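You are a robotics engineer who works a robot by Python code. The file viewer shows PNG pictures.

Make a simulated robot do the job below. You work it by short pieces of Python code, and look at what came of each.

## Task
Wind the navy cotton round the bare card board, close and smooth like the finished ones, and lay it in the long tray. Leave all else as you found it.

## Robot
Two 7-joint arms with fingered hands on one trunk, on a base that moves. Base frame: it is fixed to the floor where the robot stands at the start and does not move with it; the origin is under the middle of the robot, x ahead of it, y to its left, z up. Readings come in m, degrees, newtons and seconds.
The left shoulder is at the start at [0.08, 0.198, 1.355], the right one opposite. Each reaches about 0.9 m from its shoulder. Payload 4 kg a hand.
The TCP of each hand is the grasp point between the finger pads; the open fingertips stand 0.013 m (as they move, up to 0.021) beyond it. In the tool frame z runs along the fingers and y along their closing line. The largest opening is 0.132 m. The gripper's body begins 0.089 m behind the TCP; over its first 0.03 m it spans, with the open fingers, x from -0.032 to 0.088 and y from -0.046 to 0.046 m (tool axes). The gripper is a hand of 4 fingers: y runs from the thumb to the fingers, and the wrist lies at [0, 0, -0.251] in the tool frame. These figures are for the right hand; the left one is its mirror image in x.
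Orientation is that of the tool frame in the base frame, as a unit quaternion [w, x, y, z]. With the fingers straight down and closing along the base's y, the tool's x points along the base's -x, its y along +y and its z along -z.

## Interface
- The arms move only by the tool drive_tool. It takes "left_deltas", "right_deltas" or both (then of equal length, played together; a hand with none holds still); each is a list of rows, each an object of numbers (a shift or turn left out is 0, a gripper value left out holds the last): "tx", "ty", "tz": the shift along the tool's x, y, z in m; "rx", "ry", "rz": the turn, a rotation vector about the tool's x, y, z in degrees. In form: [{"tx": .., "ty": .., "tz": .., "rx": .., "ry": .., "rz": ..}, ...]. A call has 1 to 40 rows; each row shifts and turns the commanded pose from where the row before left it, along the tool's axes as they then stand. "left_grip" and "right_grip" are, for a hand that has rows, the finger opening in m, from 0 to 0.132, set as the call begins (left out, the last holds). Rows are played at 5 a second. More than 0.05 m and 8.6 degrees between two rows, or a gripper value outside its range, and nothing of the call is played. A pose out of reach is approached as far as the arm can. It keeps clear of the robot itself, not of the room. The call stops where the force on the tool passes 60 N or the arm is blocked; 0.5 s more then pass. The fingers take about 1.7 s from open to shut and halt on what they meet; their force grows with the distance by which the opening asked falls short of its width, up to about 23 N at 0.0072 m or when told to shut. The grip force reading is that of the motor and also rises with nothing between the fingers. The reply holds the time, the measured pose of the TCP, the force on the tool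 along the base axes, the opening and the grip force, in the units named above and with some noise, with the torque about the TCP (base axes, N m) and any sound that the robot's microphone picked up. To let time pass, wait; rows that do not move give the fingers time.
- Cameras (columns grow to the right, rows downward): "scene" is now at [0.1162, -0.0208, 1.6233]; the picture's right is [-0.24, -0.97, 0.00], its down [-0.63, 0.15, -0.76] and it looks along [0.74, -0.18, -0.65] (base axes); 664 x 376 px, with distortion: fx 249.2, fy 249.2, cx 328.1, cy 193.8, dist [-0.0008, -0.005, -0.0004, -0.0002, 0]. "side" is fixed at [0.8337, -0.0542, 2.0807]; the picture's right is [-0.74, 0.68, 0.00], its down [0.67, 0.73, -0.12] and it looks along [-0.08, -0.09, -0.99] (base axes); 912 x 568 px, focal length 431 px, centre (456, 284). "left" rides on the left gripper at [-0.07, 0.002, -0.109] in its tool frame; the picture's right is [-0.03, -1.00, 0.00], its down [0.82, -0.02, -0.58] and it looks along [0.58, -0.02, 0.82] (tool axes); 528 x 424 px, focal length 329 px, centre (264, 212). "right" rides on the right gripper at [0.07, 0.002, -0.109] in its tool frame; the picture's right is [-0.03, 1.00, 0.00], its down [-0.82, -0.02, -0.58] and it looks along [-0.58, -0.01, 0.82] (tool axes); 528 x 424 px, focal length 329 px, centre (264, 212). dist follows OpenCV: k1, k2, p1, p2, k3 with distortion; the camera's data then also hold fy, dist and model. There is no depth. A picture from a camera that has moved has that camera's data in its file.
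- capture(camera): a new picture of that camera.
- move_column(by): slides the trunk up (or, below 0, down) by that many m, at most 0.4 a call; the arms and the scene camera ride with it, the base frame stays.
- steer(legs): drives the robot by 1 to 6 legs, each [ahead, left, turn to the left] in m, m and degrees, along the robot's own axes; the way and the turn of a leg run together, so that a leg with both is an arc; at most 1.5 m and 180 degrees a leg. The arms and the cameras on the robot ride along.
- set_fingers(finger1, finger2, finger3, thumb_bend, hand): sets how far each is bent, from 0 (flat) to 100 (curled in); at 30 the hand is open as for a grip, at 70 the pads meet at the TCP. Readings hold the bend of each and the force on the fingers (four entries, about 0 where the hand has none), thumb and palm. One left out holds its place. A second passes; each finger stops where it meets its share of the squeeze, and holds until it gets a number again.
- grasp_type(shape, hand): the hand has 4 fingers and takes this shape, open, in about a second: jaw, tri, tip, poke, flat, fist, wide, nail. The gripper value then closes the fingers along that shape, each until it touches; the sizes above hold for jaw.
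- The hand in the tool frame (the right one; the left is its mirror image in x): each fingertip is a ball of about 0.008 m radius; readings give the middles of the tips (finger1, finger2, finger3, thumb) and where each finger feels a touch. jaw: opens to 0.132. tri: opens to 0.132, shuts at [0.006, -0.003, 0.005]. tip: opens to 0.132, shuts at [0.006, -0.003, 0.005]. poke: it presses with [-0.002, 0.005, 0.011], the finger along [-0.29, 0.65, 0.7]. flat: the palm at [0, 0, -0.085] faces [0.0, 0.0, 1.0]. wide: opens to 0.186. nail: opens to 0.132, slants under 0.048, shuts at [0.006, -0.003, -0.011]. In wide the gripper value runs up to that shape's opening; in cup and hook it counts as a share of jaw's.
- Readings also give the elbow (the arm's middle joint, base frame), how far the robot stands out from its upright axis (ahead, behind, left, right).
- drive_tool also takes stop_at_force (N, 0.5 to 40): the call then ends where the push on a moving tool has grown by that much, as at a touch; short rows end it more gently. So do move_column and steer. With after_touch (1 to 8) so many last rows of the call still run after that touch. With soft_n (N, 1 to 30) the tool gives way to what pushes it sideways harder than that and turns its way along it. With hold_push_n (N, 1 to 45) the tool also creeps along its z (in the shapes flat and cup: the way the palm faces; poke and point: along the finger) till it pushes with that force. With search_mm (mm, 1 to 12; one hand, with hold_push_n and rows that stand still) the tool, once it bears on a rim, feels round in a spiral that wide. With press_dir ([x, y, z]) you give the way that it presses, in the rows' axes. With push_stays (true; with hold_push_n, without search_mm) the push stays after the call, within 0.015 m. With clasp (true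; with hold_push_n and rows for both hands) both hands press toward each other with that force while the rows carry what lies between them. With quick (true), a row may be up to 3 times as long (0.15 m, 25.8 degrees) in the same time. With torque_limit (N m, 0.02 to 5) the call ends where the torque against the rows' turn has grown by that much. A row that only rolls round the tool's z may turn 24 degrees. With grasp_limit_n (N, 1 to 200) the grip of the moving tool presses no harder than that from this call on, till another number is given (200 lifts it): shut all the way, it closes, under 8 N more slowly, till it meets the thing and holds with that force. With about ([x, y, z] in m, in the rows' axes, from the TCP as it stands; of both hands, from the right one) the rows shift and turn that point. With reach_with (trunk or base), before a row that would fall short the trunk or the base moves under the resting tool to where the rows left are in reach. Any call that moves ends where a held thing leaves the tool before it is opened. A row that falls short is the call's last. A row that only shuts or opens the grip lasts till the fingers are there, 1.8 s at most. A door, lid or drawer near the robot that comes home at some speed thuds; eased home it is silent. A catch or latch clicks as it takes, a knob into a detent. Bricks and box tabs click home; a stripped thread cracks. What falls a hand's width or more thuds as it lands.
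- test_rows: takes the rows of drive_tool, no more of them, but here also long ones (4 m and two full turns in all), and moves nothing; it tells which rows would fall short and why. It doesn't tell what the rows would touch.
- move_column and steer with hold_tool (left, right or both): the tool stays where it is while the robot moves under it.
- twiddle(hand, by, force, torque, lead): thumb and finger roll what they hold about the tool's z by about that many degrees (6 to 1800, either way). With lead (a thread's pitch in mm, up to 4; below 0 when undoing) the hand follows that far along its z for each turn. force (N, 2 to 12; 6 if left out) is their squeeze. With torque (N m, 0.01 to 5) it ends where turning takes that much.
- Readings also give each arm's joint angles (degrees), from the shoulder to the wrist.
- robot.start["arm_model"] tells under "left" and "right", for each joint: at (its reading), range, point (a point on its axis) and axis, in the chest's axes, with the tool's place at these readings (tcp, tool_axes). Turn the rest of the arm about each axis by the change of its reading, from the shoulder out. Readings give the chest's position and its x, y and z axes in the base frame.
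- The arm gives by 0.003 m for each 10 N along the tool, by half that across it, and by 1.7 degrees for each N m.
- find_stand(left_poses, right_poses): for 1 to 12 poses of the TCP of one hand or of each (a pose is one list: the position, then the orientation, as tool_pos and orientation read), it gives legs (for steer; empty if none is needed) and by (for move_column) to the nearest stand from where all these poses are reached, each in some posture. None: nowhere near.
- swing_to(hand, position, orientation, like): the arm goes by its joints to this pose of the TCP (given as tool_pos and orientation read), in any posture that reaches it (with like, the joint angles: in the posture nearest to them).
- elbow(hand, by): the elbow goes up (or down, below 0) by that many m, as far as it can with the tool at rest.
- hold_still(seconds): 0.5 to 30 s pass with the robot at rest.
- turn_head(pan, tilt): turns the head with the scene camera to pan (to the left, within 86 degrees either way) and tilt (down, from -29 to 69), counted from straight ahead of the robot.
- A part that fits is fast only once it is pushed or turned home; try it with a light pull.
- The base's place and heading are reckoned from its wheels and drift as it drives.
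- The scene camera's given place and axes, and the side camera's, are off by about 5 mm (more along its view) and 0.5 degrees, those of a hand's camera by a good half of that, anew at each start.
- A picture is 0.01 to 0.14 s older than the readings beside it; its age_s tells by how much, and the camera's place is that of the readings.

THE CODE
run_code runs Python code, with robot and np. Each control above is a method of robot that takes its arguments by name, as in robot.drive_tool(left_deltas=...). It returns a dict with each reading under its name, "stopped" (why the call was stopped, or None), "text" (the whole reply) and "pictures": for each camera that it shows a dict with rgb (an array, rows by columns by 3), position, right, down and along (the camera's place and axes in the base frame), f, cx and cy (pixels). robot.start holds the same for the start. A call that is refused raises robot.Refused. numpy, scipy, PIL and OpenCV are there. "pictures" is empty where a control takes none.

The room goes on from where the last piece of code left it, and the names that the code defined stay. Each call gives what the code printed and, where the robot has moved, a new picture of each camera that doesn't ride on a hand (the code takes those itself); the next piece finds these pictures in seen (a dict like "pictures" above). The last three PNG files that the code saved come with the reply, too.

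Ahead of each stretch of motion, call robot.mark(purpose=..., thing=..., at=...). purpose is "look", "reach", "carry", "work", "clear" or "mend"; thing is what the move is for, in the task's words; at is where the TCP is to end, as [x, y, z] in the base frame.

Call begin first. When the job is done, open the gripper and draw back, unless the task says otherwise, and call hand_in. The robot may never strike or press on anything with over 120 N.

Request:
begin()

```text
The code runs in /workdir/runs/start0.
time_s: 0.0
left_tool_pos: [0.3634, 0.1379, 0.9877]
left_orientation: [-0.001, 0.0, 1.0, 0.0]
left_wrist_force: [0.3, -0.9, 0.5]
left_wrist_torque: [-0.01, -0.01, 0.01]
left_grip_width: 0.1319
left_grip_force: 0.1
left_shape: jaw
left_bend: [30.0, 30.0, 30.0, 30.0]
left_finger forces: [0.0, 0.0, 0.0, 0.1, 0.0, 0.0]
left_fingertips: [[-0.0183, 0.0738, 0.0046], [0.0181, 0.0739, 0.0045], [0.0183, -0.0737, 0.0049], [-0.0172, -0.0741, 0.0044]]
left_joint angles: [-12.0, -53.9, 91.8, 76.6, 116.3, 152.3, -141.8]
left_elbow: [0.0751, 0.1958, 1.1481]
right_tool_pos: [0.3568, -0.1544, 1.0113]
right_orientation: [0.0, 0.0, 1.0, -0.001]
right_wrist_force: [-0.2, 0.9, -0.1]
right_wrist_torque: [0.0, 0.01, 0.01]
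right_grip_width: 0.132
right_grip_force: 0.0
right_shape: jaw
right_bend: [30.0, 30.0, 30.0, 30.0]
right_finger forces: [0.0, 0.0, 0.0, 0.1, 0.0, 0.0]
right_fingertips: [[0.0173, 0.074, 0.0055], [-0.018, 0.0738, 0.0052], [-0.018, -0.074, 0.0048], [0.0182, -0.074, 0.0051]]
right_joint angles: [-8.9, -56.1, 94.4, 79.8, 105.8, 163.9, 24.8]
right_elbow: [0.0736, -0.1989, 1.1526]
trunk travel left (down, up): [-0.765, 0.075]
robot x, y, heading: [0.0003, 0.0022, -0.1]
stands out: [0.458, 0.275, 0.289, 0.28]
chest position: [0.0011, 0.0001, 1.3552]
chest axes: [[1.0, 0.0, -0.0008], [0.0, 1.0, 0.0], [0.0008, 0.0, 1.0]]
head pan, tilt: [-13.8, 40.5]
at 0 s; pictures: scene, side
```

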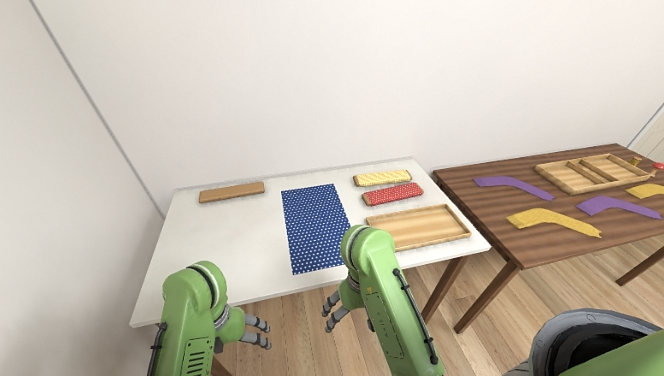

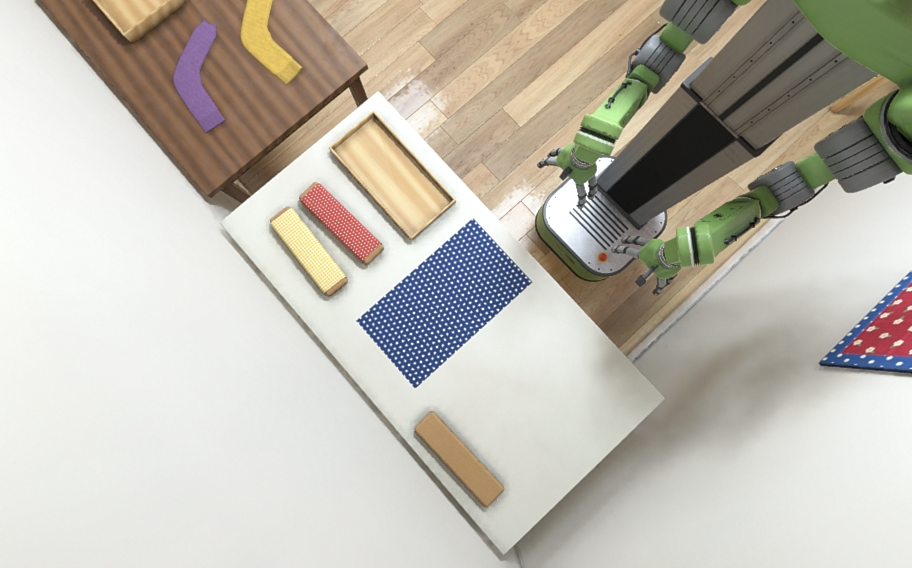

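```python
import numpy as np, cv2
from PIL import Image
st=robot.start
print(st.keys())
for k,v in st['pictures'].items():
    print(k,{a:b for a,b in v.items() if a!='rgb'})
print(st['arm_model'])
def up(img,box,s,name):
    x0,y0,x1,y1=box
    im=Image.fromarray(img[y0:y1,x0:x1]).resize(((x1-x0)*s,(y1-y0)*s),Image.BICUBIC)
    im.save(name)
P=st['pictures']
up(P['side']['rgb'],(240,90,560,400),4,'a.png')
up(P['scene']['rgb'],(170,140,500,300),4,'b.png')
up(P['side']['rgb'],(390,390,530,530),7,'c.png')
```

```text
dict_keys(['stopped', 'text', 'time_s', 'left_tool_pos', 'left_orientation', 'left_wrist_force', 'left_wrist_torque', 'left_grip_width', 'left_grip_force', 'left_shape', 'left_bend', 'left_finger forces', 'left_fingertips', 'left_joint angles', 'left_elbow', 'right_tool_pos', 'right_orientation', 'right_wrist_force', 'right_wrist_torque', 'right_grip_width', 'right_grip_force', 'right_shape', 'right_bend', 'right_finger forces', 'right_fingertips', 'right_joint angles', 'right_elbow', 'trunk travel left (down, up)', 'robot x, y, heading', 'stands out', 'chest position', 'chest axes', 'head pan, tilt', 'pictures', 'arm_model'])
scene {'position': array([ 0.1162, -0.0208,  1.6233]), 'right': array([-2.378e-01, -9.713e-01,  2.000e-04]), 'down': array([-0.6321,  0.1546, -0.7593]), 'along': array([ 0.7375, -0.1807, -0.6507]), 'f': 249.2, 'cx': 328.1, 'cy': 193.8, 'fy': 249.2, 'dist': array([-0.0008, -0.005 , -0.0004, -0.0002,  0.    ]), 'model': 'radial', 'age_s': 0.024}
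right {'position': array([ 0.2877, -0.1543,  1.1211]), 'right': array([2.630e-02, 9.997e-01, 3.000e-04]), 'down': array([ 0.8158, -0.0216,  0.578 ]), 'along': array([ 0.5778, -0.015 , -0.816 ]), 'f': 328.6, 'cx': 264.0, 'cy': 212.0, 'age_s': 0.037}
left {'position': array([0.433 , 0.1392, 1.0961]), 'right': array([ 2.620e-02, -9.997e-01,  9.000e-04]), 'down': array([-0.8162, -0.0209,  0.5774]), 'along': array([-0.5772, -0.0158, -0.8165]), 'f': 328.6, 'cx': 264.0, 'cy': 212.0, 'age_s': 0.043}
side {'position': array([ 0.8337, -0.0542,  2.0807]), 'right': array([-0.7371,  0.6758,  0.    ]), 'down': array([ 0.6712,  0.732 , -0.1169]), 'along': array([-0.079 , -0.0862, -0.9931]), 'f': 430.9, 'cx': 456.0, 'cy': 284.0, 'age_s': 0.061}
{'left': {'at': [-11.95, -53.92, 91.83, 76.58, 116.28, 152.3, -141.76], 'range': [[-107.0, 107.0], [-66.0, 124.0], [-26.0, 95.0], [2.0, 147.0], [-164.0, 164.0], [-164.0, 164.0], [-172.0, 172.0]], 'point': [[0.0788, 0.1976, 0.1002], [0.0789, 0.1976, 0.0002], [-0.0538, 0.2257, -0.0988], [0.075, 0.1984, -0.2091], [0.1766, 0.1769, -0.2013], [0.3612, 0.1378, -0.1152], [0.3613, 0.1378, -0.1852]], 'axis': [[-0.0008, 0.0, 1.0], [-0.2071, -0.9783, -0.0001], [-0.2071, -0.9783, -0.0001], [-0.2071, -0.9783, -0.0001], [-0.89, 0.1885, -0.4152], [-0.6811, 0.536, 0.4987], [-0.0015, 0.0008, 1.0]], 'slides': [False, False, False, False, False, False, False], 'tcp': [0.3616, 0.1376, -0.3665], 'tool_axes': [[-1.0, -0.0005, -0.0015], [-0.0005, 1.0, -0.0008], [0.0015, -0.0008, -1.0]]}, 'right': {'at': [-8.94, -56.13, 94.39, 79.79, 105.82, 163.86, 24.76], 'range': [[-107.0, 107.0], [-66.0, 124.0], [-26.0, 95.0], [2.0, 147.0], [-164.0, 164.0], [-164.0, 164.0], [-172.0, 172.0]], 'point': [[0.0788, -0.1975, 0.1003], [0.0789, -0.1975, 0.0002], [-0.0588, -0.2191, -0.0935],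 [0.072, -0.1986, -0.2029], [0.1738, -0.1826, -0.1888], [0.3546, -0.1541, -0.091], [0.3547, -0.1541, -0.161]], 'axis': [[0.0008, 0.0, -1.0], [0.1553, -0.9879, 0.0002], [0.1553, -0.9879, 0.0002], [0.1553, -0.9879, 0.0002], [0.8714, 0.1371, 0.4709], [0.7868, 0.3626, -0.4994], [0.0009, 0.0, -1.0]], 'slides': [False, False, False, False, False, False, False], 'tcp': [0.3549, -0.1541, -0.3424], 'tool_axes': [[-1.0, 0.0, -0.0009], [0.0, 1.0, 0.0], [0.0009, 0.0, -1.0]]}}
at 0 s; pictures: a.png, b.png, c.png
```

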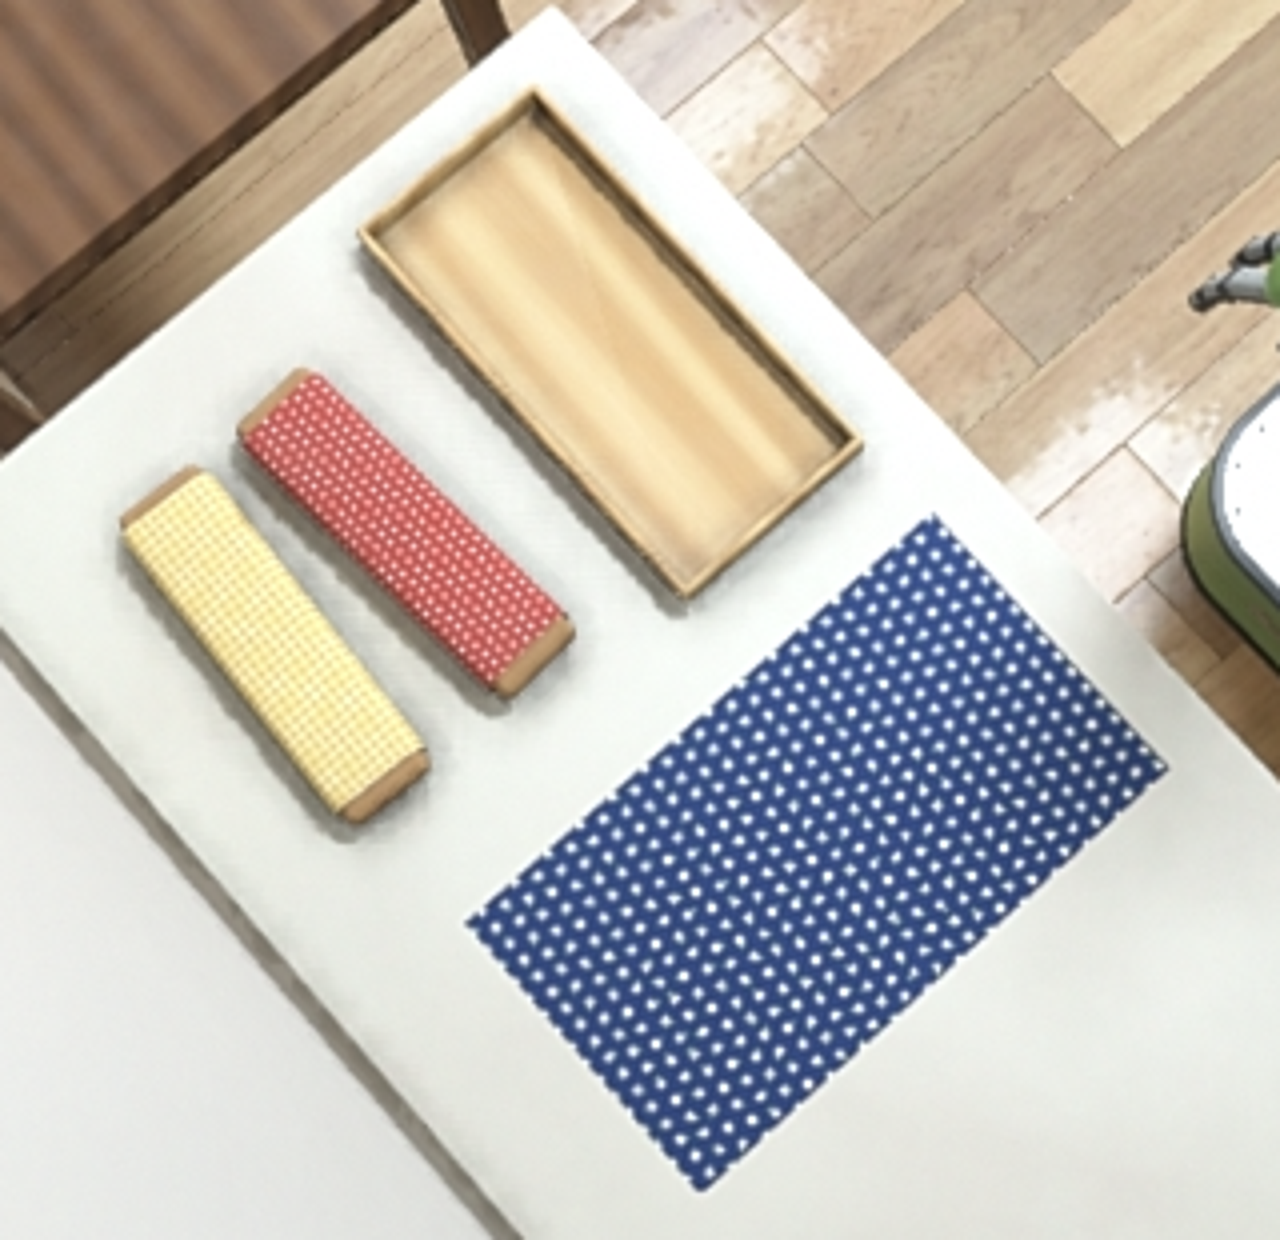

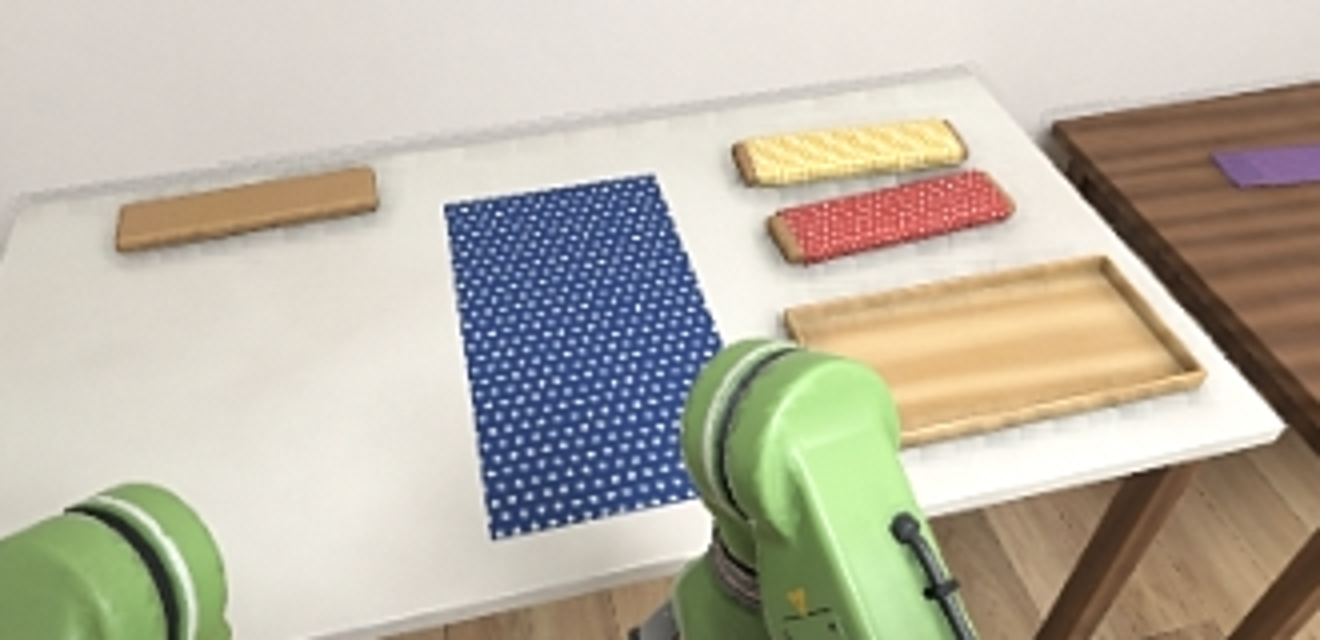

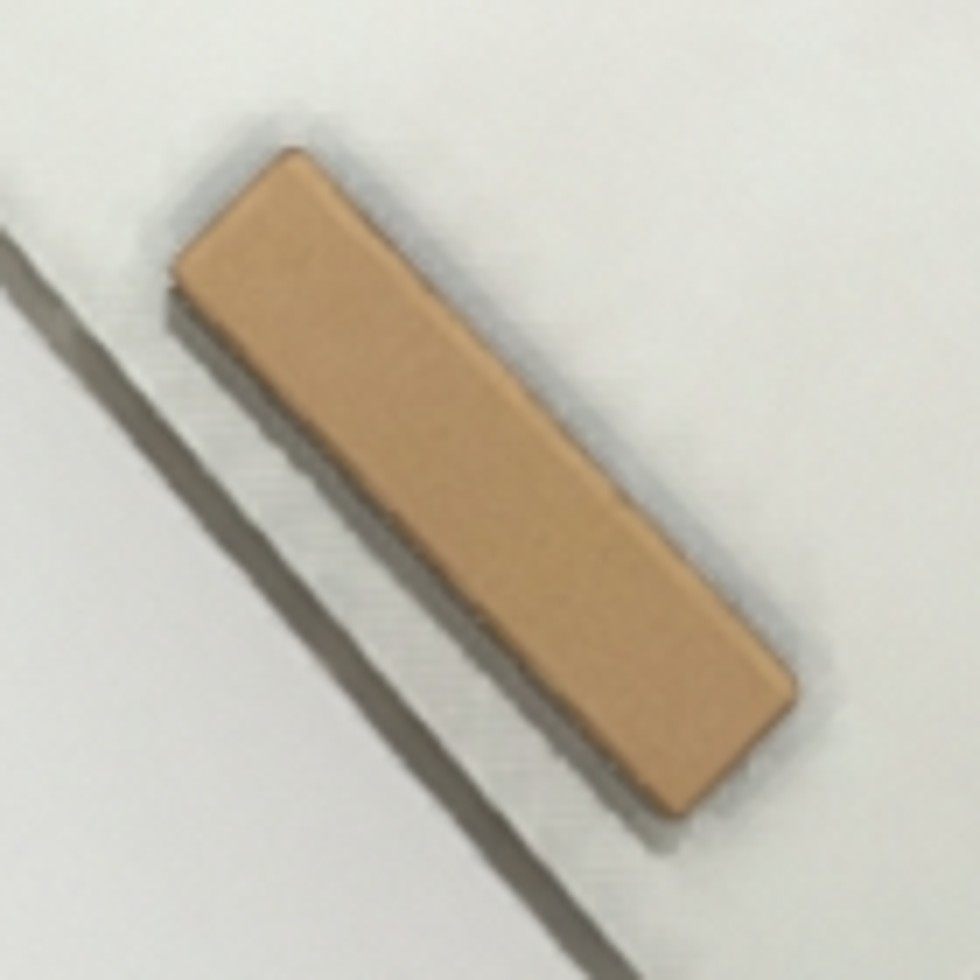

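```python
def ray(c,u,v):
    x=(u-c['cx'])/c['f']; y=(v-c['cy'])/c.get('fy',c['f'])
    if 'dist' in c:
        K=np.array([[c['f'],0,c['cx']],[0,c['fy'],c['cy']],[0,0,1.]])
        x,y=cv2.undistortPoints(np.array([[[u,v]]],float),K,np.array(c['dist']))[0,0]
    d=np.array(c['along'])+x*np.array(c['right'])+y*np.array(c['down'])
    return np.array(c['position']),d/np.linalg.norm(d)
def onz(c,u,v,z):
    o,d=ray(c,u,v); return o+d*(z-o[2])/d[2]
def tri(obs):
    A=np.zeros((3,3));b=np.zeros(3);rs=[]
    for c,u,v in obs:
        o,d=ray(c,u,v);M=np.eye(3)-np.outer(d,d);A+=M;b+=M@o;rs.append((o,M))
    p=np.linalg.solve(A,b)
    return p,[np.linalg.norm(M@(p-o)) for o,M in rs]
def proj(c,p):
    p=np.atleast_2d(p)-np.array(c['position'])
    z=p@np.array(c['along']);x=p@np.array(c['right'])/z;y=p@np.array(c['down'])/z
    if 'dist' in c:
        k1,k2,p1,p2,k3=c['dist'];r2=x*x+y*y;f=1+k1*r2+k2*r2*r2+k3*r2**3
        x,y=x*f+2*p1*x*y+p2*(r2+2*x*x),y*f+p1*(r2+2*y*y)+2*p2*x*y
    return np.stack([c['cx']+c['f']*x,c['cy']+c.get('fy',c['f'])*y],1)
np.set_printoptions(precision=4,suppress=True,linewidth=160)
S=P['side'];C=P['scene']
def a(u,v): return (S,240+u/4-.5,90+v/4-.5)
def b(u,v): return (C,170+u/4-.5,140+v/4-.5)
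def c_(u,v): return (S,390+u/7-.5,390+v/7-.5)
for n,o in dict(cl_farL=[a(702,1194),b(445,205)],cl_farR=[a(465,922),b(655,174)],cl_nearL=[a(1170,768),b(492,541)],
  tray_farR=[a(358,234),b(1107,256)],tray_nearR=[a(535,87),b(1205,373)],tray_farL=[a(688,598),b(785,311)],
  table_nearR=[a(553,5),b(1287,427)],
  bd_farR=[c_(172,270),b(374,167)],bd_farL=[c_(678,822),b(120,206)],bd_nearL=[c_(790,700),b(116,243)],bd_nearR=[c_(290,155),b(378,200)]).items():
    print(n,*tri(o))
```

```text
cl_farL [ 1.0113 -0.0212  0.8968] [np.float64(0.002635811174785531), np.float64(0.0026358111747855255)]
cl_farR [ 1.0093 -0.2669  0.8974] [np.float64(0.0023027806213521875), np.float64(0.002302780621352248)]
cl_nearL [ 0.5784 -0.0169  0.8903] [np.float64(0.0028619623523314106), np.float64(0.002861962352331399)]
tray_farR [ 0.7437 -0.6855  0.9118] [np.float64(1.09918701055608e-05), np.float64(1.0991870105675407e-05)]
tray_nearR [ 0.5796 -0.6811  0.9131] [np.float64(0.0016250443939593818), np.float64(0.0016250443939591368)]
tray_farL [ 0.7471 -0.3295  0.9137] [np.float64(0.0011861386724503137), np.float64(0.0011861386724502149)]
table_nearR [ 0.5222 -0.734   0.8884] [np.float64(0.0010878048944493721), np.float64(0.0010878048944492561)]
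bd_farR [1.0792 0.0527 0.9137] [np.float64(0.002020525585556797), np.float64(0.0020205255855567953)]
bd_farL [1.0729 0.3268 0.914 ] [np.float64(0.004207847868679433), np.float64(0.00420784786867938)]
bd_nearL [1.0139 0.3244 0.9101] [np.float64(0.003930012645205529), np.float64(0.003930012645205508)]
bd_nearR [1.0187 0.0515 0.9123] [np.float64(0.0018328437519632365), np.float64(0.0018328437519632178)]
at 0 s; pictures: none, as the robot has not moved
```

```python
def ortho(c,z,xr,yr,res=0.001,grid=0.05,img=None):
    xs=np.arange(xr[1],xr[0],-res); ys=np.arange(yr[1],yr[0],-res)
    Y,X=np.meshgrid(ys,xs)
    pts=np.stack([X.ravel(),Y.ravel(),np.full(X.size,z)],1)
    uv=proj(c,pts).astype(np.float32)
    im=cv2.remap(c['rgb'] if img is None else img,uv[:,0].reshape(X.shape),uv[:,1].reshape(X.shape),cv2.INTER_CUBIC)
    im=np.ascontiguousarray(im)
    if grid:
        for x in np.arange(np.ceil(xr[0]/grid)*grid,xr[1],grid):
            r=int(round((xr[1]-x)/res)); cv2.line(im,(0,r),(12,r),(255,0,0),1); cv2.putText(im,'%.2f'%x,(14,r+4),0,0.4,(255,0,0),1)
            for y in np.arange(np.ceil(yr[0]/grid)*grid,yr[1],grid):
                cv2.circle(im,(int(round((yr[1]-y)/res)),r),1,(255,0,0),-1)
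        for y in np.arange(np.ceil(yr[0]/grid)*grid,yr[1],grid):
            q=int(round((yr[1]-y)/res)); cv2.line(im,(q,0),(q,12),(255,0,0),1); cv2.putText(im,'%.2f'%y,(q-16,24),0,0.4,(255,0,0),1)
    return im
def save(im,n): Image.fromarray(im).save(n)
save(ortho(S,0.893,(0.45,1.2),(-0.8,0.5)),'a.png')
save(ortho(C,0.893,(0.45,1.2),(-0.8,0.5)),'b.png')
save(np.hstack([P['left']['rgb'],P['right']['rgb']]),'c.png')
```

```text
at 0 s; pictures: a.png, b.png, c.png
```

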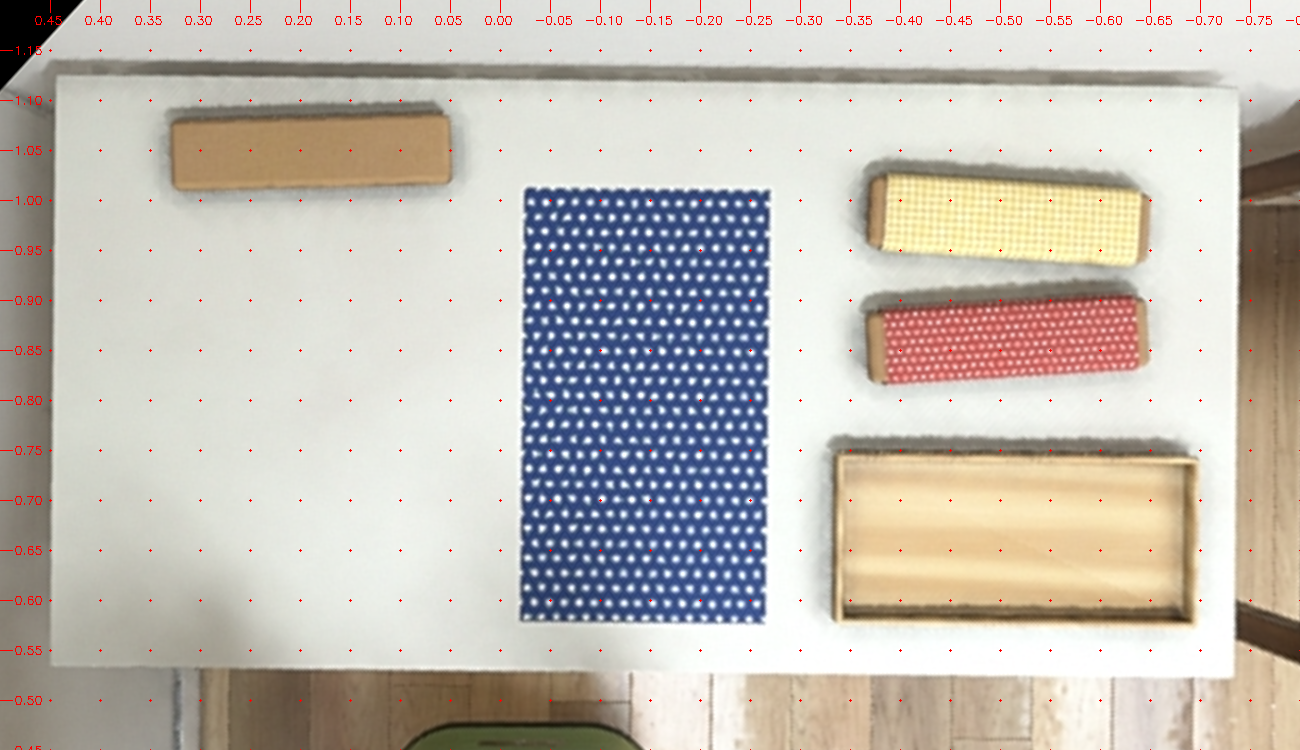

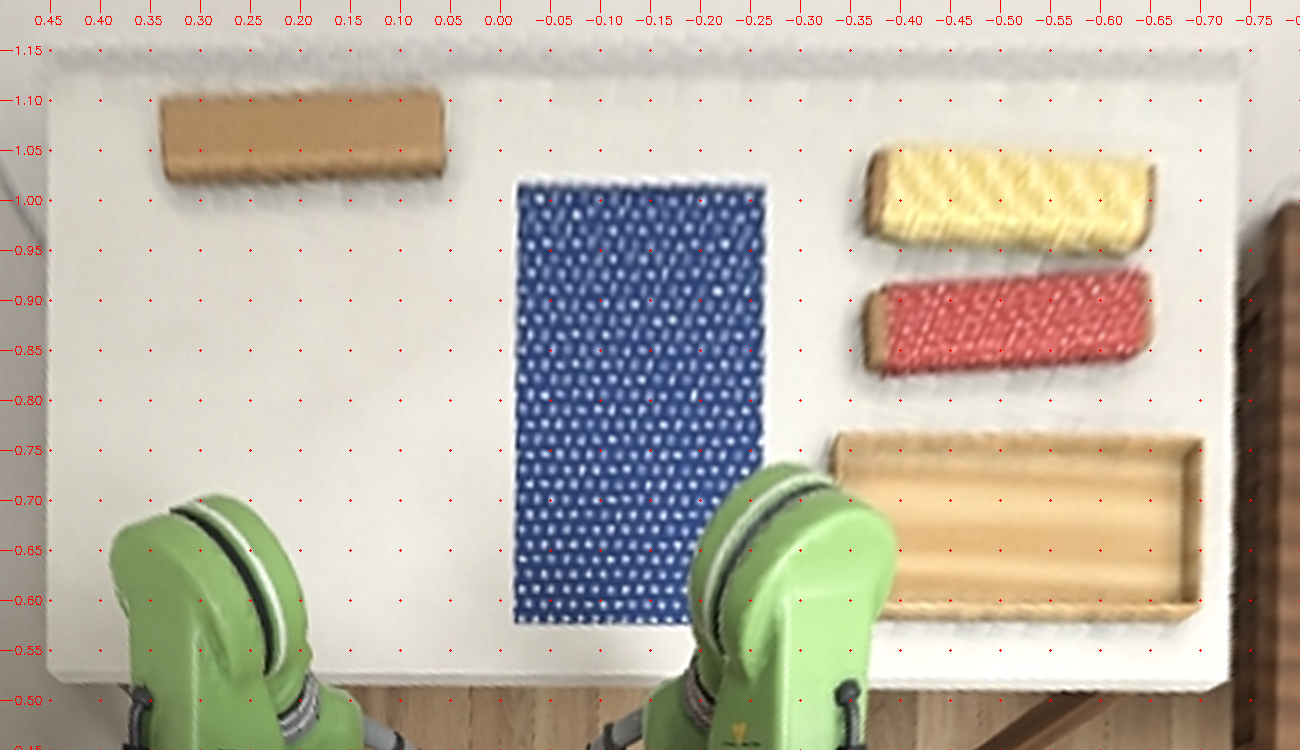

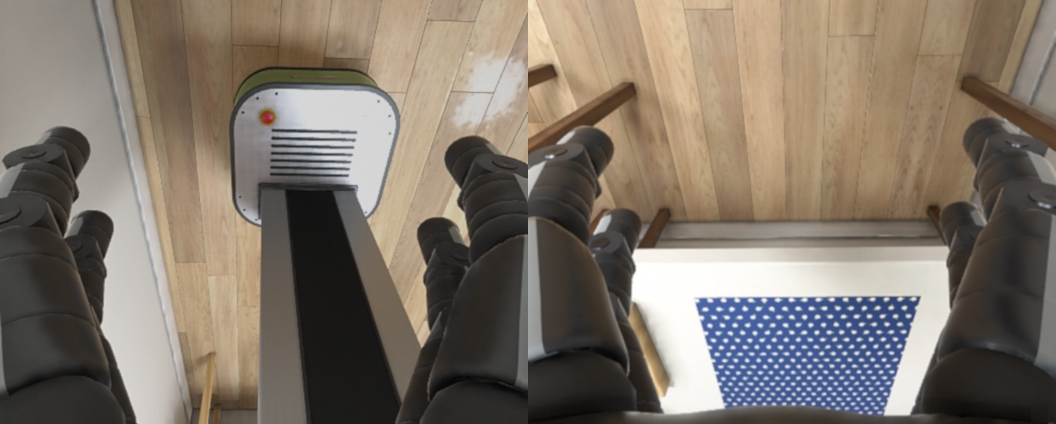

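```python
L=P['left']
print('col bottom L',tri([(L,262,188),(S,638,226)]),'R',tri([(L,357,188),(S,598,183)]))
up(S['rgb'],(520,0,912,310),3,'a.png')
from scipy.spatial.transform import Rotation as Rot
from scipy.optimize import least_squares
AM=st['arm_model']
def fk(h,q,full=False):
    m=AM[h];R=np.eye(3);t=np.zeros(3);pts=[]
    for i in range(7):
        p=np.array(m['point'][i]);ax=np.array(m['axis'][i]);ax=ax/np.linalg.norm(ax)
        pts.append(R@p+t)
        Ri=Rot.from_rotvec(ax*np.radians(q[i]-m['at'][i])).as_matrix()
        t=R@(p-Ri@p)+t;R=R@Ri
    pos=R@np.array(m['tcp'])+t;Rt=R@np.array(m['tool_axes']).T
    return (pos,Rt,np.array(pts)) if full else (pos,Rt)
def ik(h,pos,R,chest,q0=None):
    m=AM[h];lo,hi=np.array(m['range']).T
    q0=np.clip(np.array(m['at'] if q0 is None else q0,float),lo+1.01,hi-1.01)
    def f(q):
        p,Rt=fk(h,q)
        return np.r_[(p+chest-pos)*1000,Rot.from_matrix(Rt@R.T).as_rotvec()*200,(q-q0)*0.003]
    s=least_squares(f,q0,bounds=(lo+1,hi-1))
    return s.x,np.linalg.norm(s.fun[:3]),np.degrees(np.linalg.norm(s.fun[3:6])/200)
def q2R(q): return Rot.from_quat([q[1],q[2],q[3],q[0]]).as_matrix()
def R2q(R):
    x,y,z,w=Rot.from_matrix(R).as_quat();return [float(w),float(x),float(y),float(z)]
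Rx=lambda a:Rot.from_euler('x',a,degrees=True).as_matrix()
Ry=lambda a:Rot.from_euler('y',a,degrees=True).as_matrix()
Rz=lambda a:Rot.from_euler('z',a,degrees=True).as_matrix()
R0=np.diag([-1.,1,-1]); RD=Rz(90)@R0
print(RD)
for bx in (0.33,0.36,0.39):
  for by in (-0.145,-0.05):
    for cz in (1.355,1.28):
        print(bx,by,cz,*ik('left',np.array([1.046,0.188,0.917]),RD,np.array([bx,by,cz])))
print(robot.find_stand(left_poses=[[1.046,0.188,0.917]+R2q(RD),[1.046,0.188,0.98]+R2q(RD)]))
```

```text
col bottom L (array([-0.0404,  0.1302,  0.3075]), [np.float64(0.0023745803823815165), np.float64(0.002374580382381548)]) R (array([-0.0188, -0.1188,  0.3483]), [np.float64(0.006663129283062421), np.float64(0.006663129283062632)])
[[-0. -1.  0.]
 [-1.  0.  0.]
 [ 0.  0. -1.]]
0.33 -0.145 1.355 [ 12.0035  73.4321 -12.0868  18.8246 153.2036  90.5283 -38.7806] 12.75442533641244 4.291353603505722
0.33 -0.145 1.28 [ 12.0016  80.0624 -12.0823  18.8255 148.0894 102.431  -43.8947] 5.507452124514329 1.9404086170193802
0.33 -0.05 1.355 [  3.6311  73.3346 -12.0846  18.8259 152.3411  92.6645 -31.2785] 7.509615246488613 2.5532282093480485
0.33 -0.05 1.28 [  3.6299  79.9071 -11.9782  18.8511 146.9735 104.8398 -36.6458] 0.43990553312641106 0.1557916996052954
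0.36 -0.145 1.355 [ 12.578   73.1518 -12.0437  18.8364 151.1999  95.3792 -41.3578] 1.016299359102424 0.3495259862827851
0.36 -0.145 1.28 [ 12.5758  59.4261  10.3818  26.4163 139.86   118.6332 -52.7004] 0.0017950129247125044 0.0005299564619179058
0.36 -0.05 1.355 [  3.8095  55.9255   6.6154  25.2522 146.2021 106.4559 -37.5968] 0.00217226551548465 0.0006344060727251893
0.36 -0.05 1.28 [  3.8083  51.6302  17.7798  30.5462 136.4952 124.4165 -47.3044] 0.0012588094518409631 0.00033505741707597975
0.39 -0.145 1.355 [ 13.2091  45.9875  16.4689  29.6313 143.1547 112.5318 -50.0375] 0.0012867739479376296 0.00033581746744602847
0.39 -0.145 1.28 [ 13.207   44.3986  24.745   33.9112 133.3177 129.4823 -59.8751] 0.0009491720610316036 0.00023258091977002758
0.39 -0.05 1.355 [  4.0066  39.2996  22.2771  33.4636 140.8512 116.8598 -43.1459] 0.0010073628846623112 0.00023621054223502244
0.39 -0.05 1.28 [  4.0053  38.991   29.0051  37.6803 130.2993 134.0243 -53.6981] 0.0008158287745895764 0.0001788049550614867
{'stopped': None, 'text': 'legs: [[0.525, 0.0, 0.0]]\nby: 0.0', 'legs': [[0.525, 0.0, 0.0]], 'by': 0.0, 'pictures': {}}
at 0 s; pictures: scene, side, a.png
```

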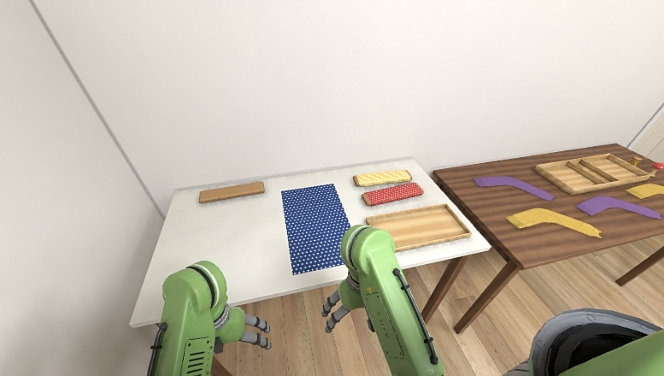

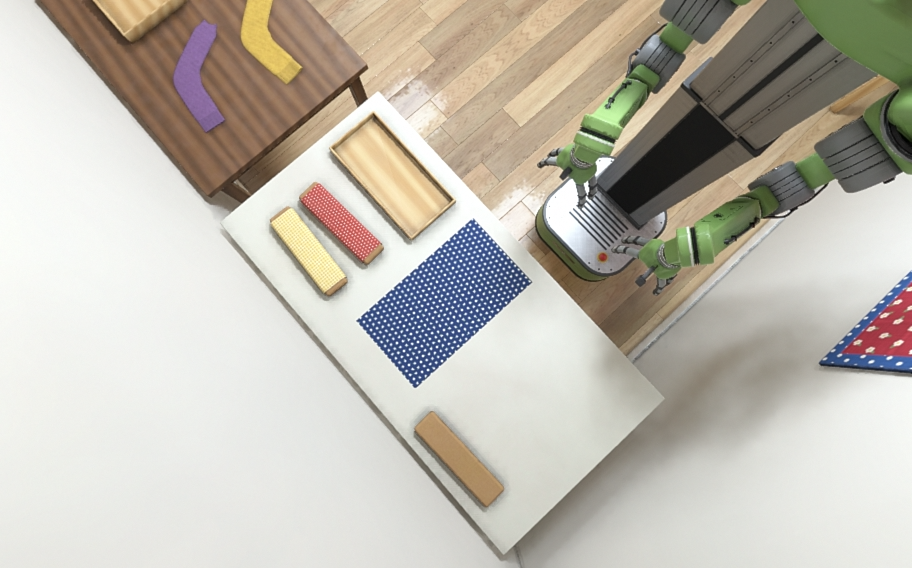

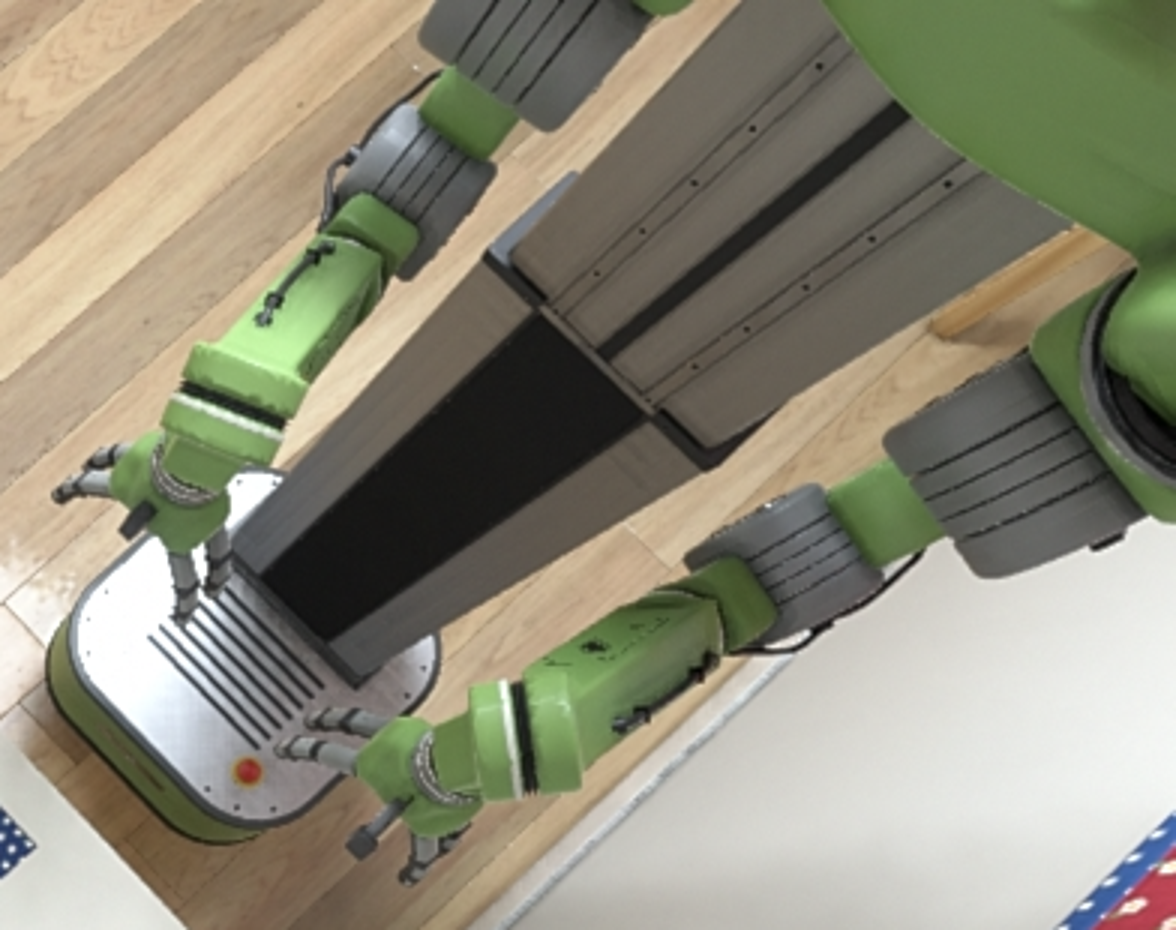

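```python
LAST={}
def keep(r):
    global LAST
    LAST=r; return r
def pose(h,r=None):
    r=r or LAST
    return np.array(r[h+'_tool_pos']),q2R(r[h+'_orientation'])
def brief(r,keys=('tool_pos','orientation','wrist_force','wrist_torque','grip_width','grip_force','finger forces','joint angles'),hands=('left','right')):
    print('t',r.get('time_s'),'stopped',r.get('stopped'),'base',r.get('robot x, y, heading'),'chest',r.get('chest position'),'out',r.get('stands out'))
    for h in hands:
        print(' ',h,{k:r.get(h+'_'+k) for k in keys})
    for k in r:
        if 'sound' in k or 'touch' in k: print(' ',k,r[k])
robot.mark(purpose='reach',thing='bare card board',at=[1.046,0.188,0.917])
r=keep(robot.steer(legs=[[0.41,-0.145,0]])); brief(r)
r=keep(robot.turn_head(pan=0,tilt=55)); brief(r)
```

```text
t 3.4 stopped None base [0.4112, -0.1453, 0.3] chest [0.41, -0.1463, 1.3557] out [0.459, 0.275, 0.289, 0.28]
  left {'tool_pos': [0.771, -0.0073, 0.9881], 'orientation': [-0.002, -0.001, 1.0, 0.0], 'wrist_force': [0.3, 0.5, 1.3], 'wrist_torque': [-0.01, 0.02, 0.02], 'grip_width': 0.1319, 'grip_force': 0.1, 'finger forces': [0.1, 0.0, 0.0, 0.0, 0.1, 0.0], 'joint angles': [-12.0, -53.8, 91.8, 76.4, 116.3, 152.3, -141.8]}
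  right {'tool_pos': [0.766, -0.2999, 1.0112], 'orientation': [-0.001, -0.001, 1.0, -0.001], 'wrist_force': [0.9, -0.8, 0.6], 'wrist_torque': [-0.01, 0.0, 0.0], 'grip_width': 0.132, 'grip_force': 0.1, 'finger forces': [0.1, 0.0, 0.1, 0.0, 0.0, 0.0], 'joint angles': [-8.9, -56.1, 94.5, 79.6, 105.8, 163.9, 24.7]}
t 4.5 stopped None base [0.4112, -0.1453, 0.3] chest [0.4096, -0.145, 1.3566] out [0.458, 0.275, 0.289, 0.28]
  left {'tool_pos': [0.7704, -0.0074, 0.9878], 'orientation': [-0.002, -0.001, 1.0, 0.0], 'wrist_force': [0.7, 0.3, 0.0], 'wrist_torque': [-0.02, 0.01, 0.03], 'grip_width': 0.1319, 'grip_force': 0.0, 'finger forces': [0.0, 0.0, 0.1, 0.0, 0.0, 0.1], 'joint angles': [-12.0, -53.9, 91.8, 76.5, 116.3, 152.3, -141.7]}
  right {'tool_pos': [0.7654, -0.2994, 1.012], 'orientation': [-0.001, -0.001, 1.0, -0.001], 'wrist_force': [-0.1, 0.0, -0.1], 'wrist_torque': [-0.01, 0.01, 0.03], 'grip_width': 0.132, 'grip_force': 0.0, 'finger forces': [0.0, 0.1, 0.0, 0.0, 0.1, 0.0], 'joint angles': [-8.9, -56.1, 94.5, 79.6, 105.8, 163.9, 24.7]}
at 5 s; pictures: scene, side
```

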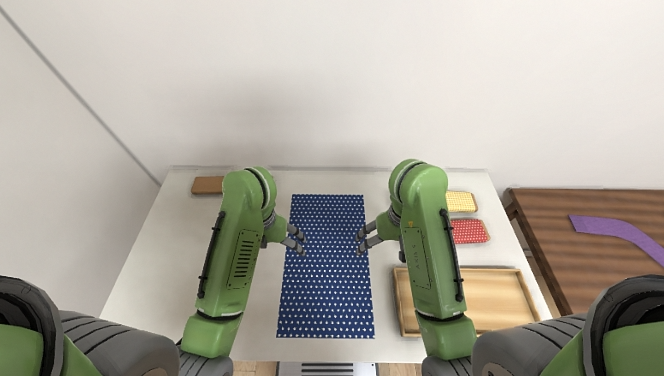

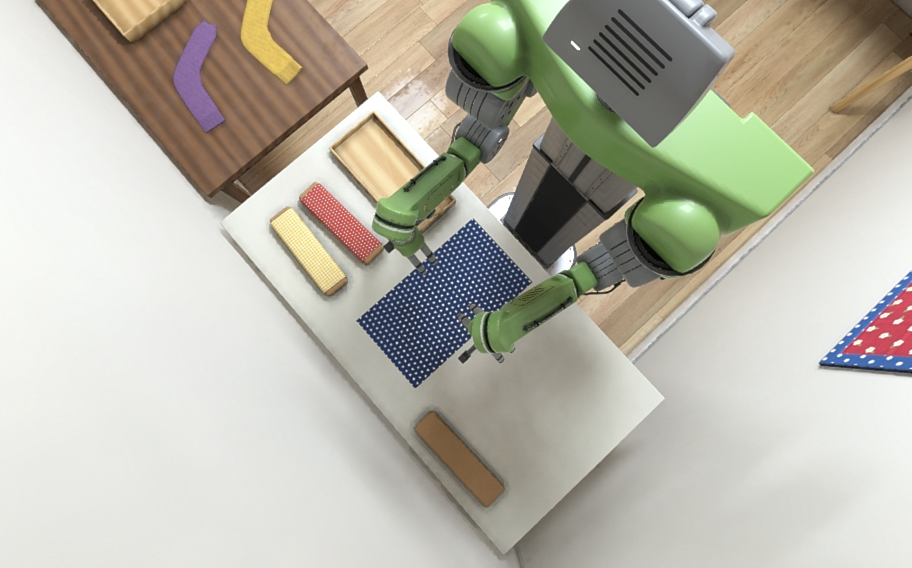

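```python
def cap(n):
    r=robot.capture(camera=n); return r['pictures'][n]
cl=cap('left');cr=cap('right');cs=cap('scene')
save(np.hstack([cv2.resize(cl['rgb'],None,fx=1.5,fy=1.5,interpolation=cv2.INTER_CUBIC),cv2.resize(cr['rgb'],None,fx=1.5,fy=1.5,interpolation=cv2.INTER_CUBIC)]),'a.png')
save(np.hstack([ortho(c,0.893,(0.5,1.15),(-0.45,0.1)) for c in (cl,cr)]),'b.png')
save(ortho(cs,0.893,(0.45,1.2),(-0.8,0.5)),'c.png')
V1=dict(l=cl,r=cr,s=cs)
```

```text
at 5 s; pictures: a.png, b.png, c.png
```

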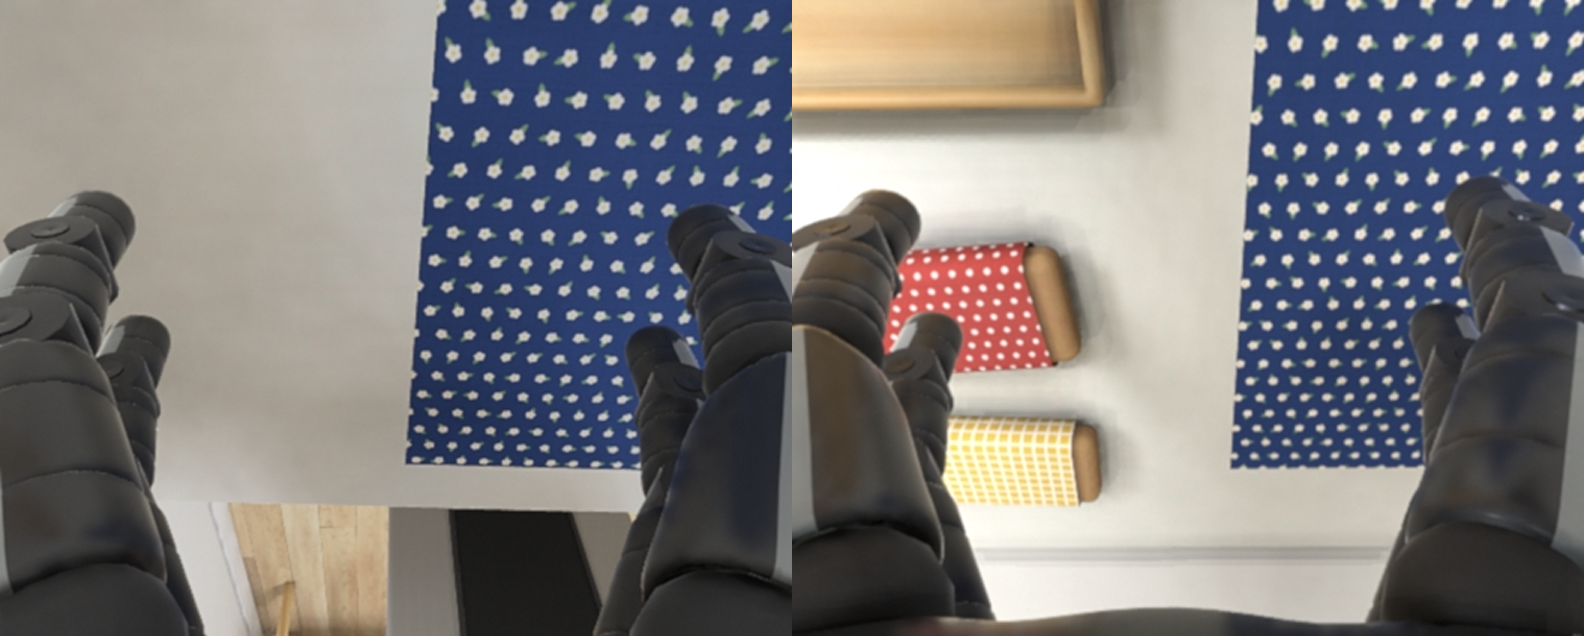

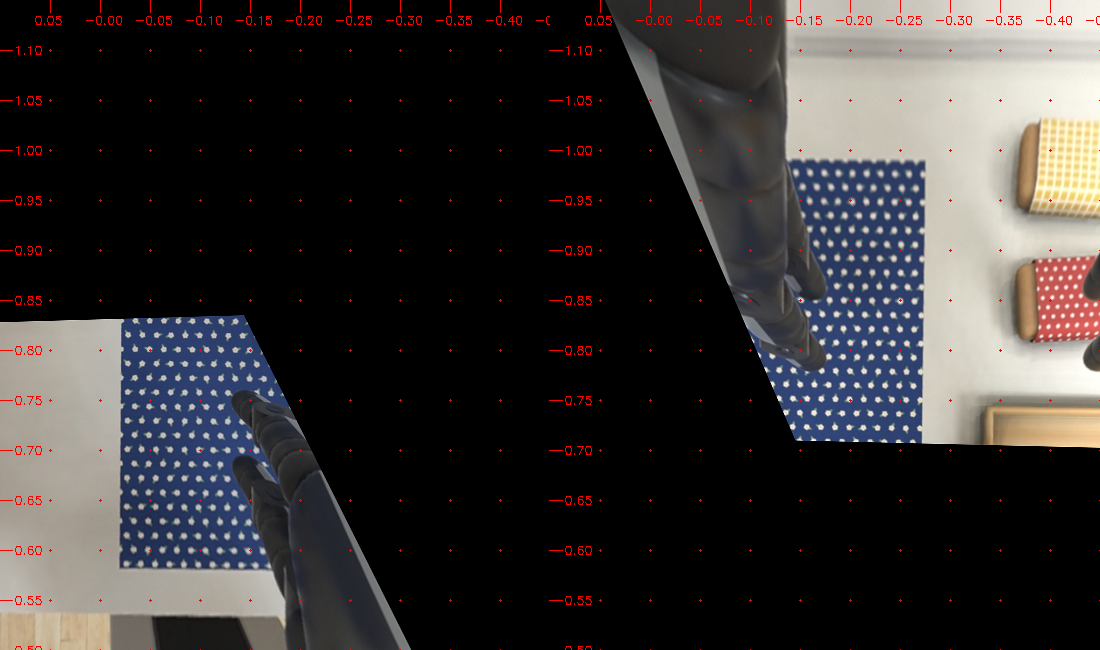

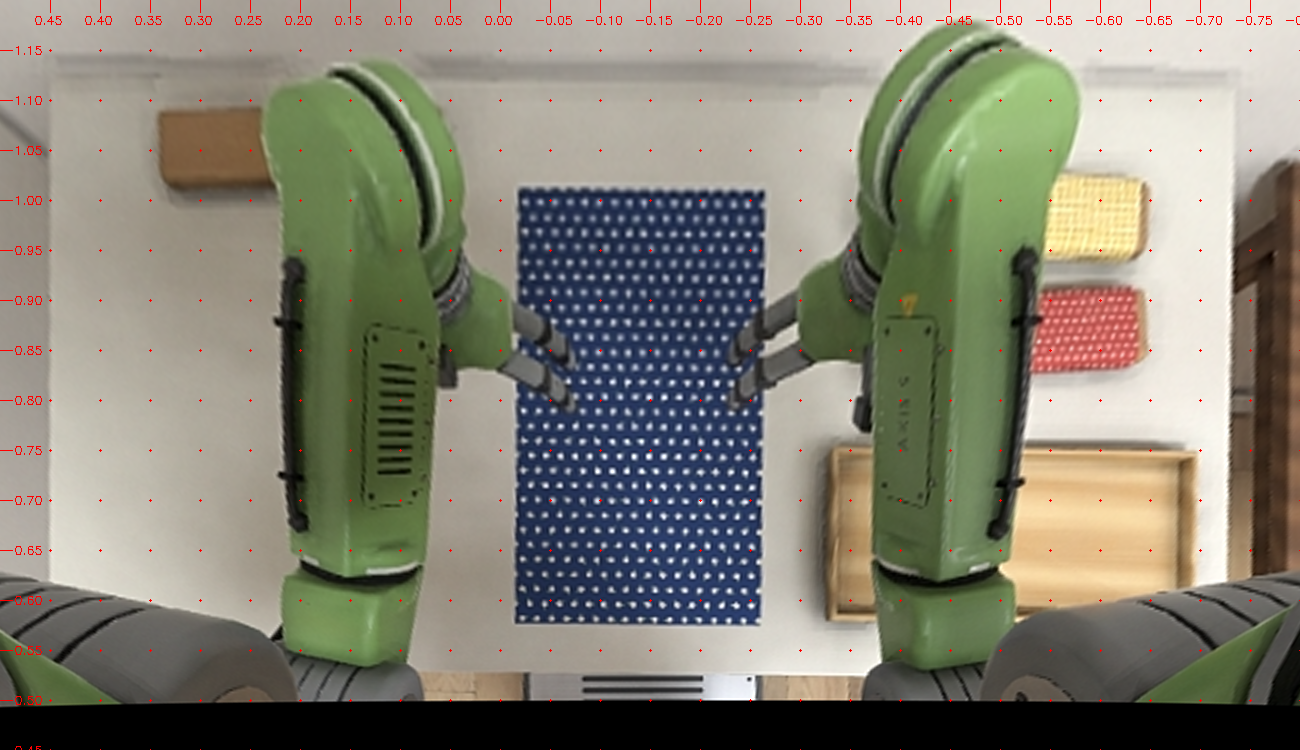

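```python
from scipy import ndimage as ndi
def flowers(c,z,xr,yr,res=0.0005,thr=None):
    im=ortho(c,z,xr,yr,res=res,grid=0).astype(float)
    g=ndi.gaussian_filter(im[...,0],0.0015/res)
    mx=ndi.maximum_filter(g,int(0.009/res)); mn=ndi.minimum_filter(g,int(0.012/res))
    blue=ndi.uniform_filter(im[...,2]-im[...,0],int(0.012/res))
    ok=(g==mx)&(mx-mn>45)&(blue>25)
    out=[]
    k=int(0.004/res)
    for r_,q_ in zip(*np.nonzero(ok)):
        if r_<k or q_<k or r_>=g.shape[0]-k or q_>=g.shape[1]-k: continue
        w=g[r_-k:r_+k+1,q_-k:q_+k+1]; w=np.clip(w-(mn[r_,q_]+mx[r_,q_])/2,0,None)
        cy,cx=ndi.center_of_mass(w)
        out.append([xr[1]-(r_-k+cy)*res,yr[1]-(q_-k+cx)*res])
    return np.array(out)
def lattice(pts):
    c=pts[np.argmin(np.linalg.norm(pts-pts.mean(0),axis=1))]
    A=np.array([[0.0146,0],[0,0.00725]]);o=c.copy()
    for rad in (0.035,0.06,0.1,0.16,0.3):
        m=np.linalg.norm(pts-c,axis=1)<rad
        ij=(pts[m]-o)@np.linalg.inv(A);i=np.round(ij[:,0]);j=np.round((ij[:,1]-i%2)/2)*2+i%2
        X=np.c_[i,j,np.ones(len(i))]
        sol=np.linalg.lstsq(X,pts[m],rcond=None)[0]
        e=np.linalg.norm(X@sol-pts[m],axis=1);g=e<0.003
        sol=np.linalg.lstsq(X[g],pts[m][g],rcond=None)[0]
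        A=sol[:2];o=sol[2]
    return A,o,X[g],pts[m][g],e[g].mean()
FL={}
for n,c,xr,yr in (('side',S,(0.585,1.0),(-0.262,-0.028)),('scene',cs,(0.585,1.0),(-0.255,-0.025)),('l',cl,(0.59,0.83),(-0.135,-0.025)),('r',cr,(0.715,0.985),(-0.268,-0.17)),('r0',P['right'],(0.59,0.75),(-0.25,-0.04))):
    pts=flowers(c,0.893,xr,yr);A,o,X,pp,e=lattice(pts);FL[n]=(c,X,pp)
    print(n,len(pts),len(pp),A.ravel()*1000,o,e)
px=0.0149
for n in ('l','r','r0','scene','side'):
    c,X,pp=FL[n];uv=proj(c,np.c_[pp,np.full(len(pp),0.893)])
    A=np.linalg.lstsq(FL['side'][1],FL['side'][2],rcond=None)[0]
    a_,b_=np.linalg.norm(A[0])*1.006,np.linalg.norm(A[1])*1.006
    obj=np.c_[X[:,0]*a_,X[:,1]*b_,np.zeros(len(X))]
    def f(v):
        W=obj@Rot.from_rotvec(v[3:]).as_matrix().T+v[:3]
        return (proj(c,W)-uv).ravel()
    s=least_squares(f,np.r_[pp[np.argmin(np.abs(X[:,:2]).sum(1))],0.893,0,0,0],loss='soft_l1')
    print(n,s.x[:3],np.degrees(s.x[3:]),np.abs(s.fun).mean())
```

```text
side 411 411 [14.8248 -0.1464  0.075   7.414 ] [ 0.7898 -0.147 ] 0.0003739701725076881
scene 380 380 [14.8549 -0.1357  0.0791  7.3981] [ 0.7885 -0.1418] 0.00035465099688101494
l 112 112 [14.3326 -0.0929  0.0733  7.1681] [ 0.7006 -0.0841] 0.00016817277358238035
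r 119 119 [14.1176 -0.1853  0.0905  7.0732] [ 0.8498 -0.2216] 0.00013294725548574767
r0 146 146 [14.2442 -0.1727  0.1086  7.1104] [ 0.6754 -0.1499] 0.0002679184104546677
l [ 0.6948 -0.0874  0.8844] [-0.259   0.1592 -0.4247] 0.13546756023604686
r [ 0.8583 -0.2174  0.8803] [ 0.0598  0.0463 -0.7301] 0.1056838662580638
r0 [ 0.6944 -0.1497  0.8818] [ 0.108  -0.0756 -0.6961] 0.10430348033229567
scene [ 0.7905 -0.1418  0.8875] [ 0.1713 -0.5454 -0.5332] 0.06903202968824518
side [ 0.7895 -0.1475  0.8859] [-0.0262  0.0154 -0.5699] 0.08619954928883983
at 5 s; pictures: none, as the robot has not moved
```

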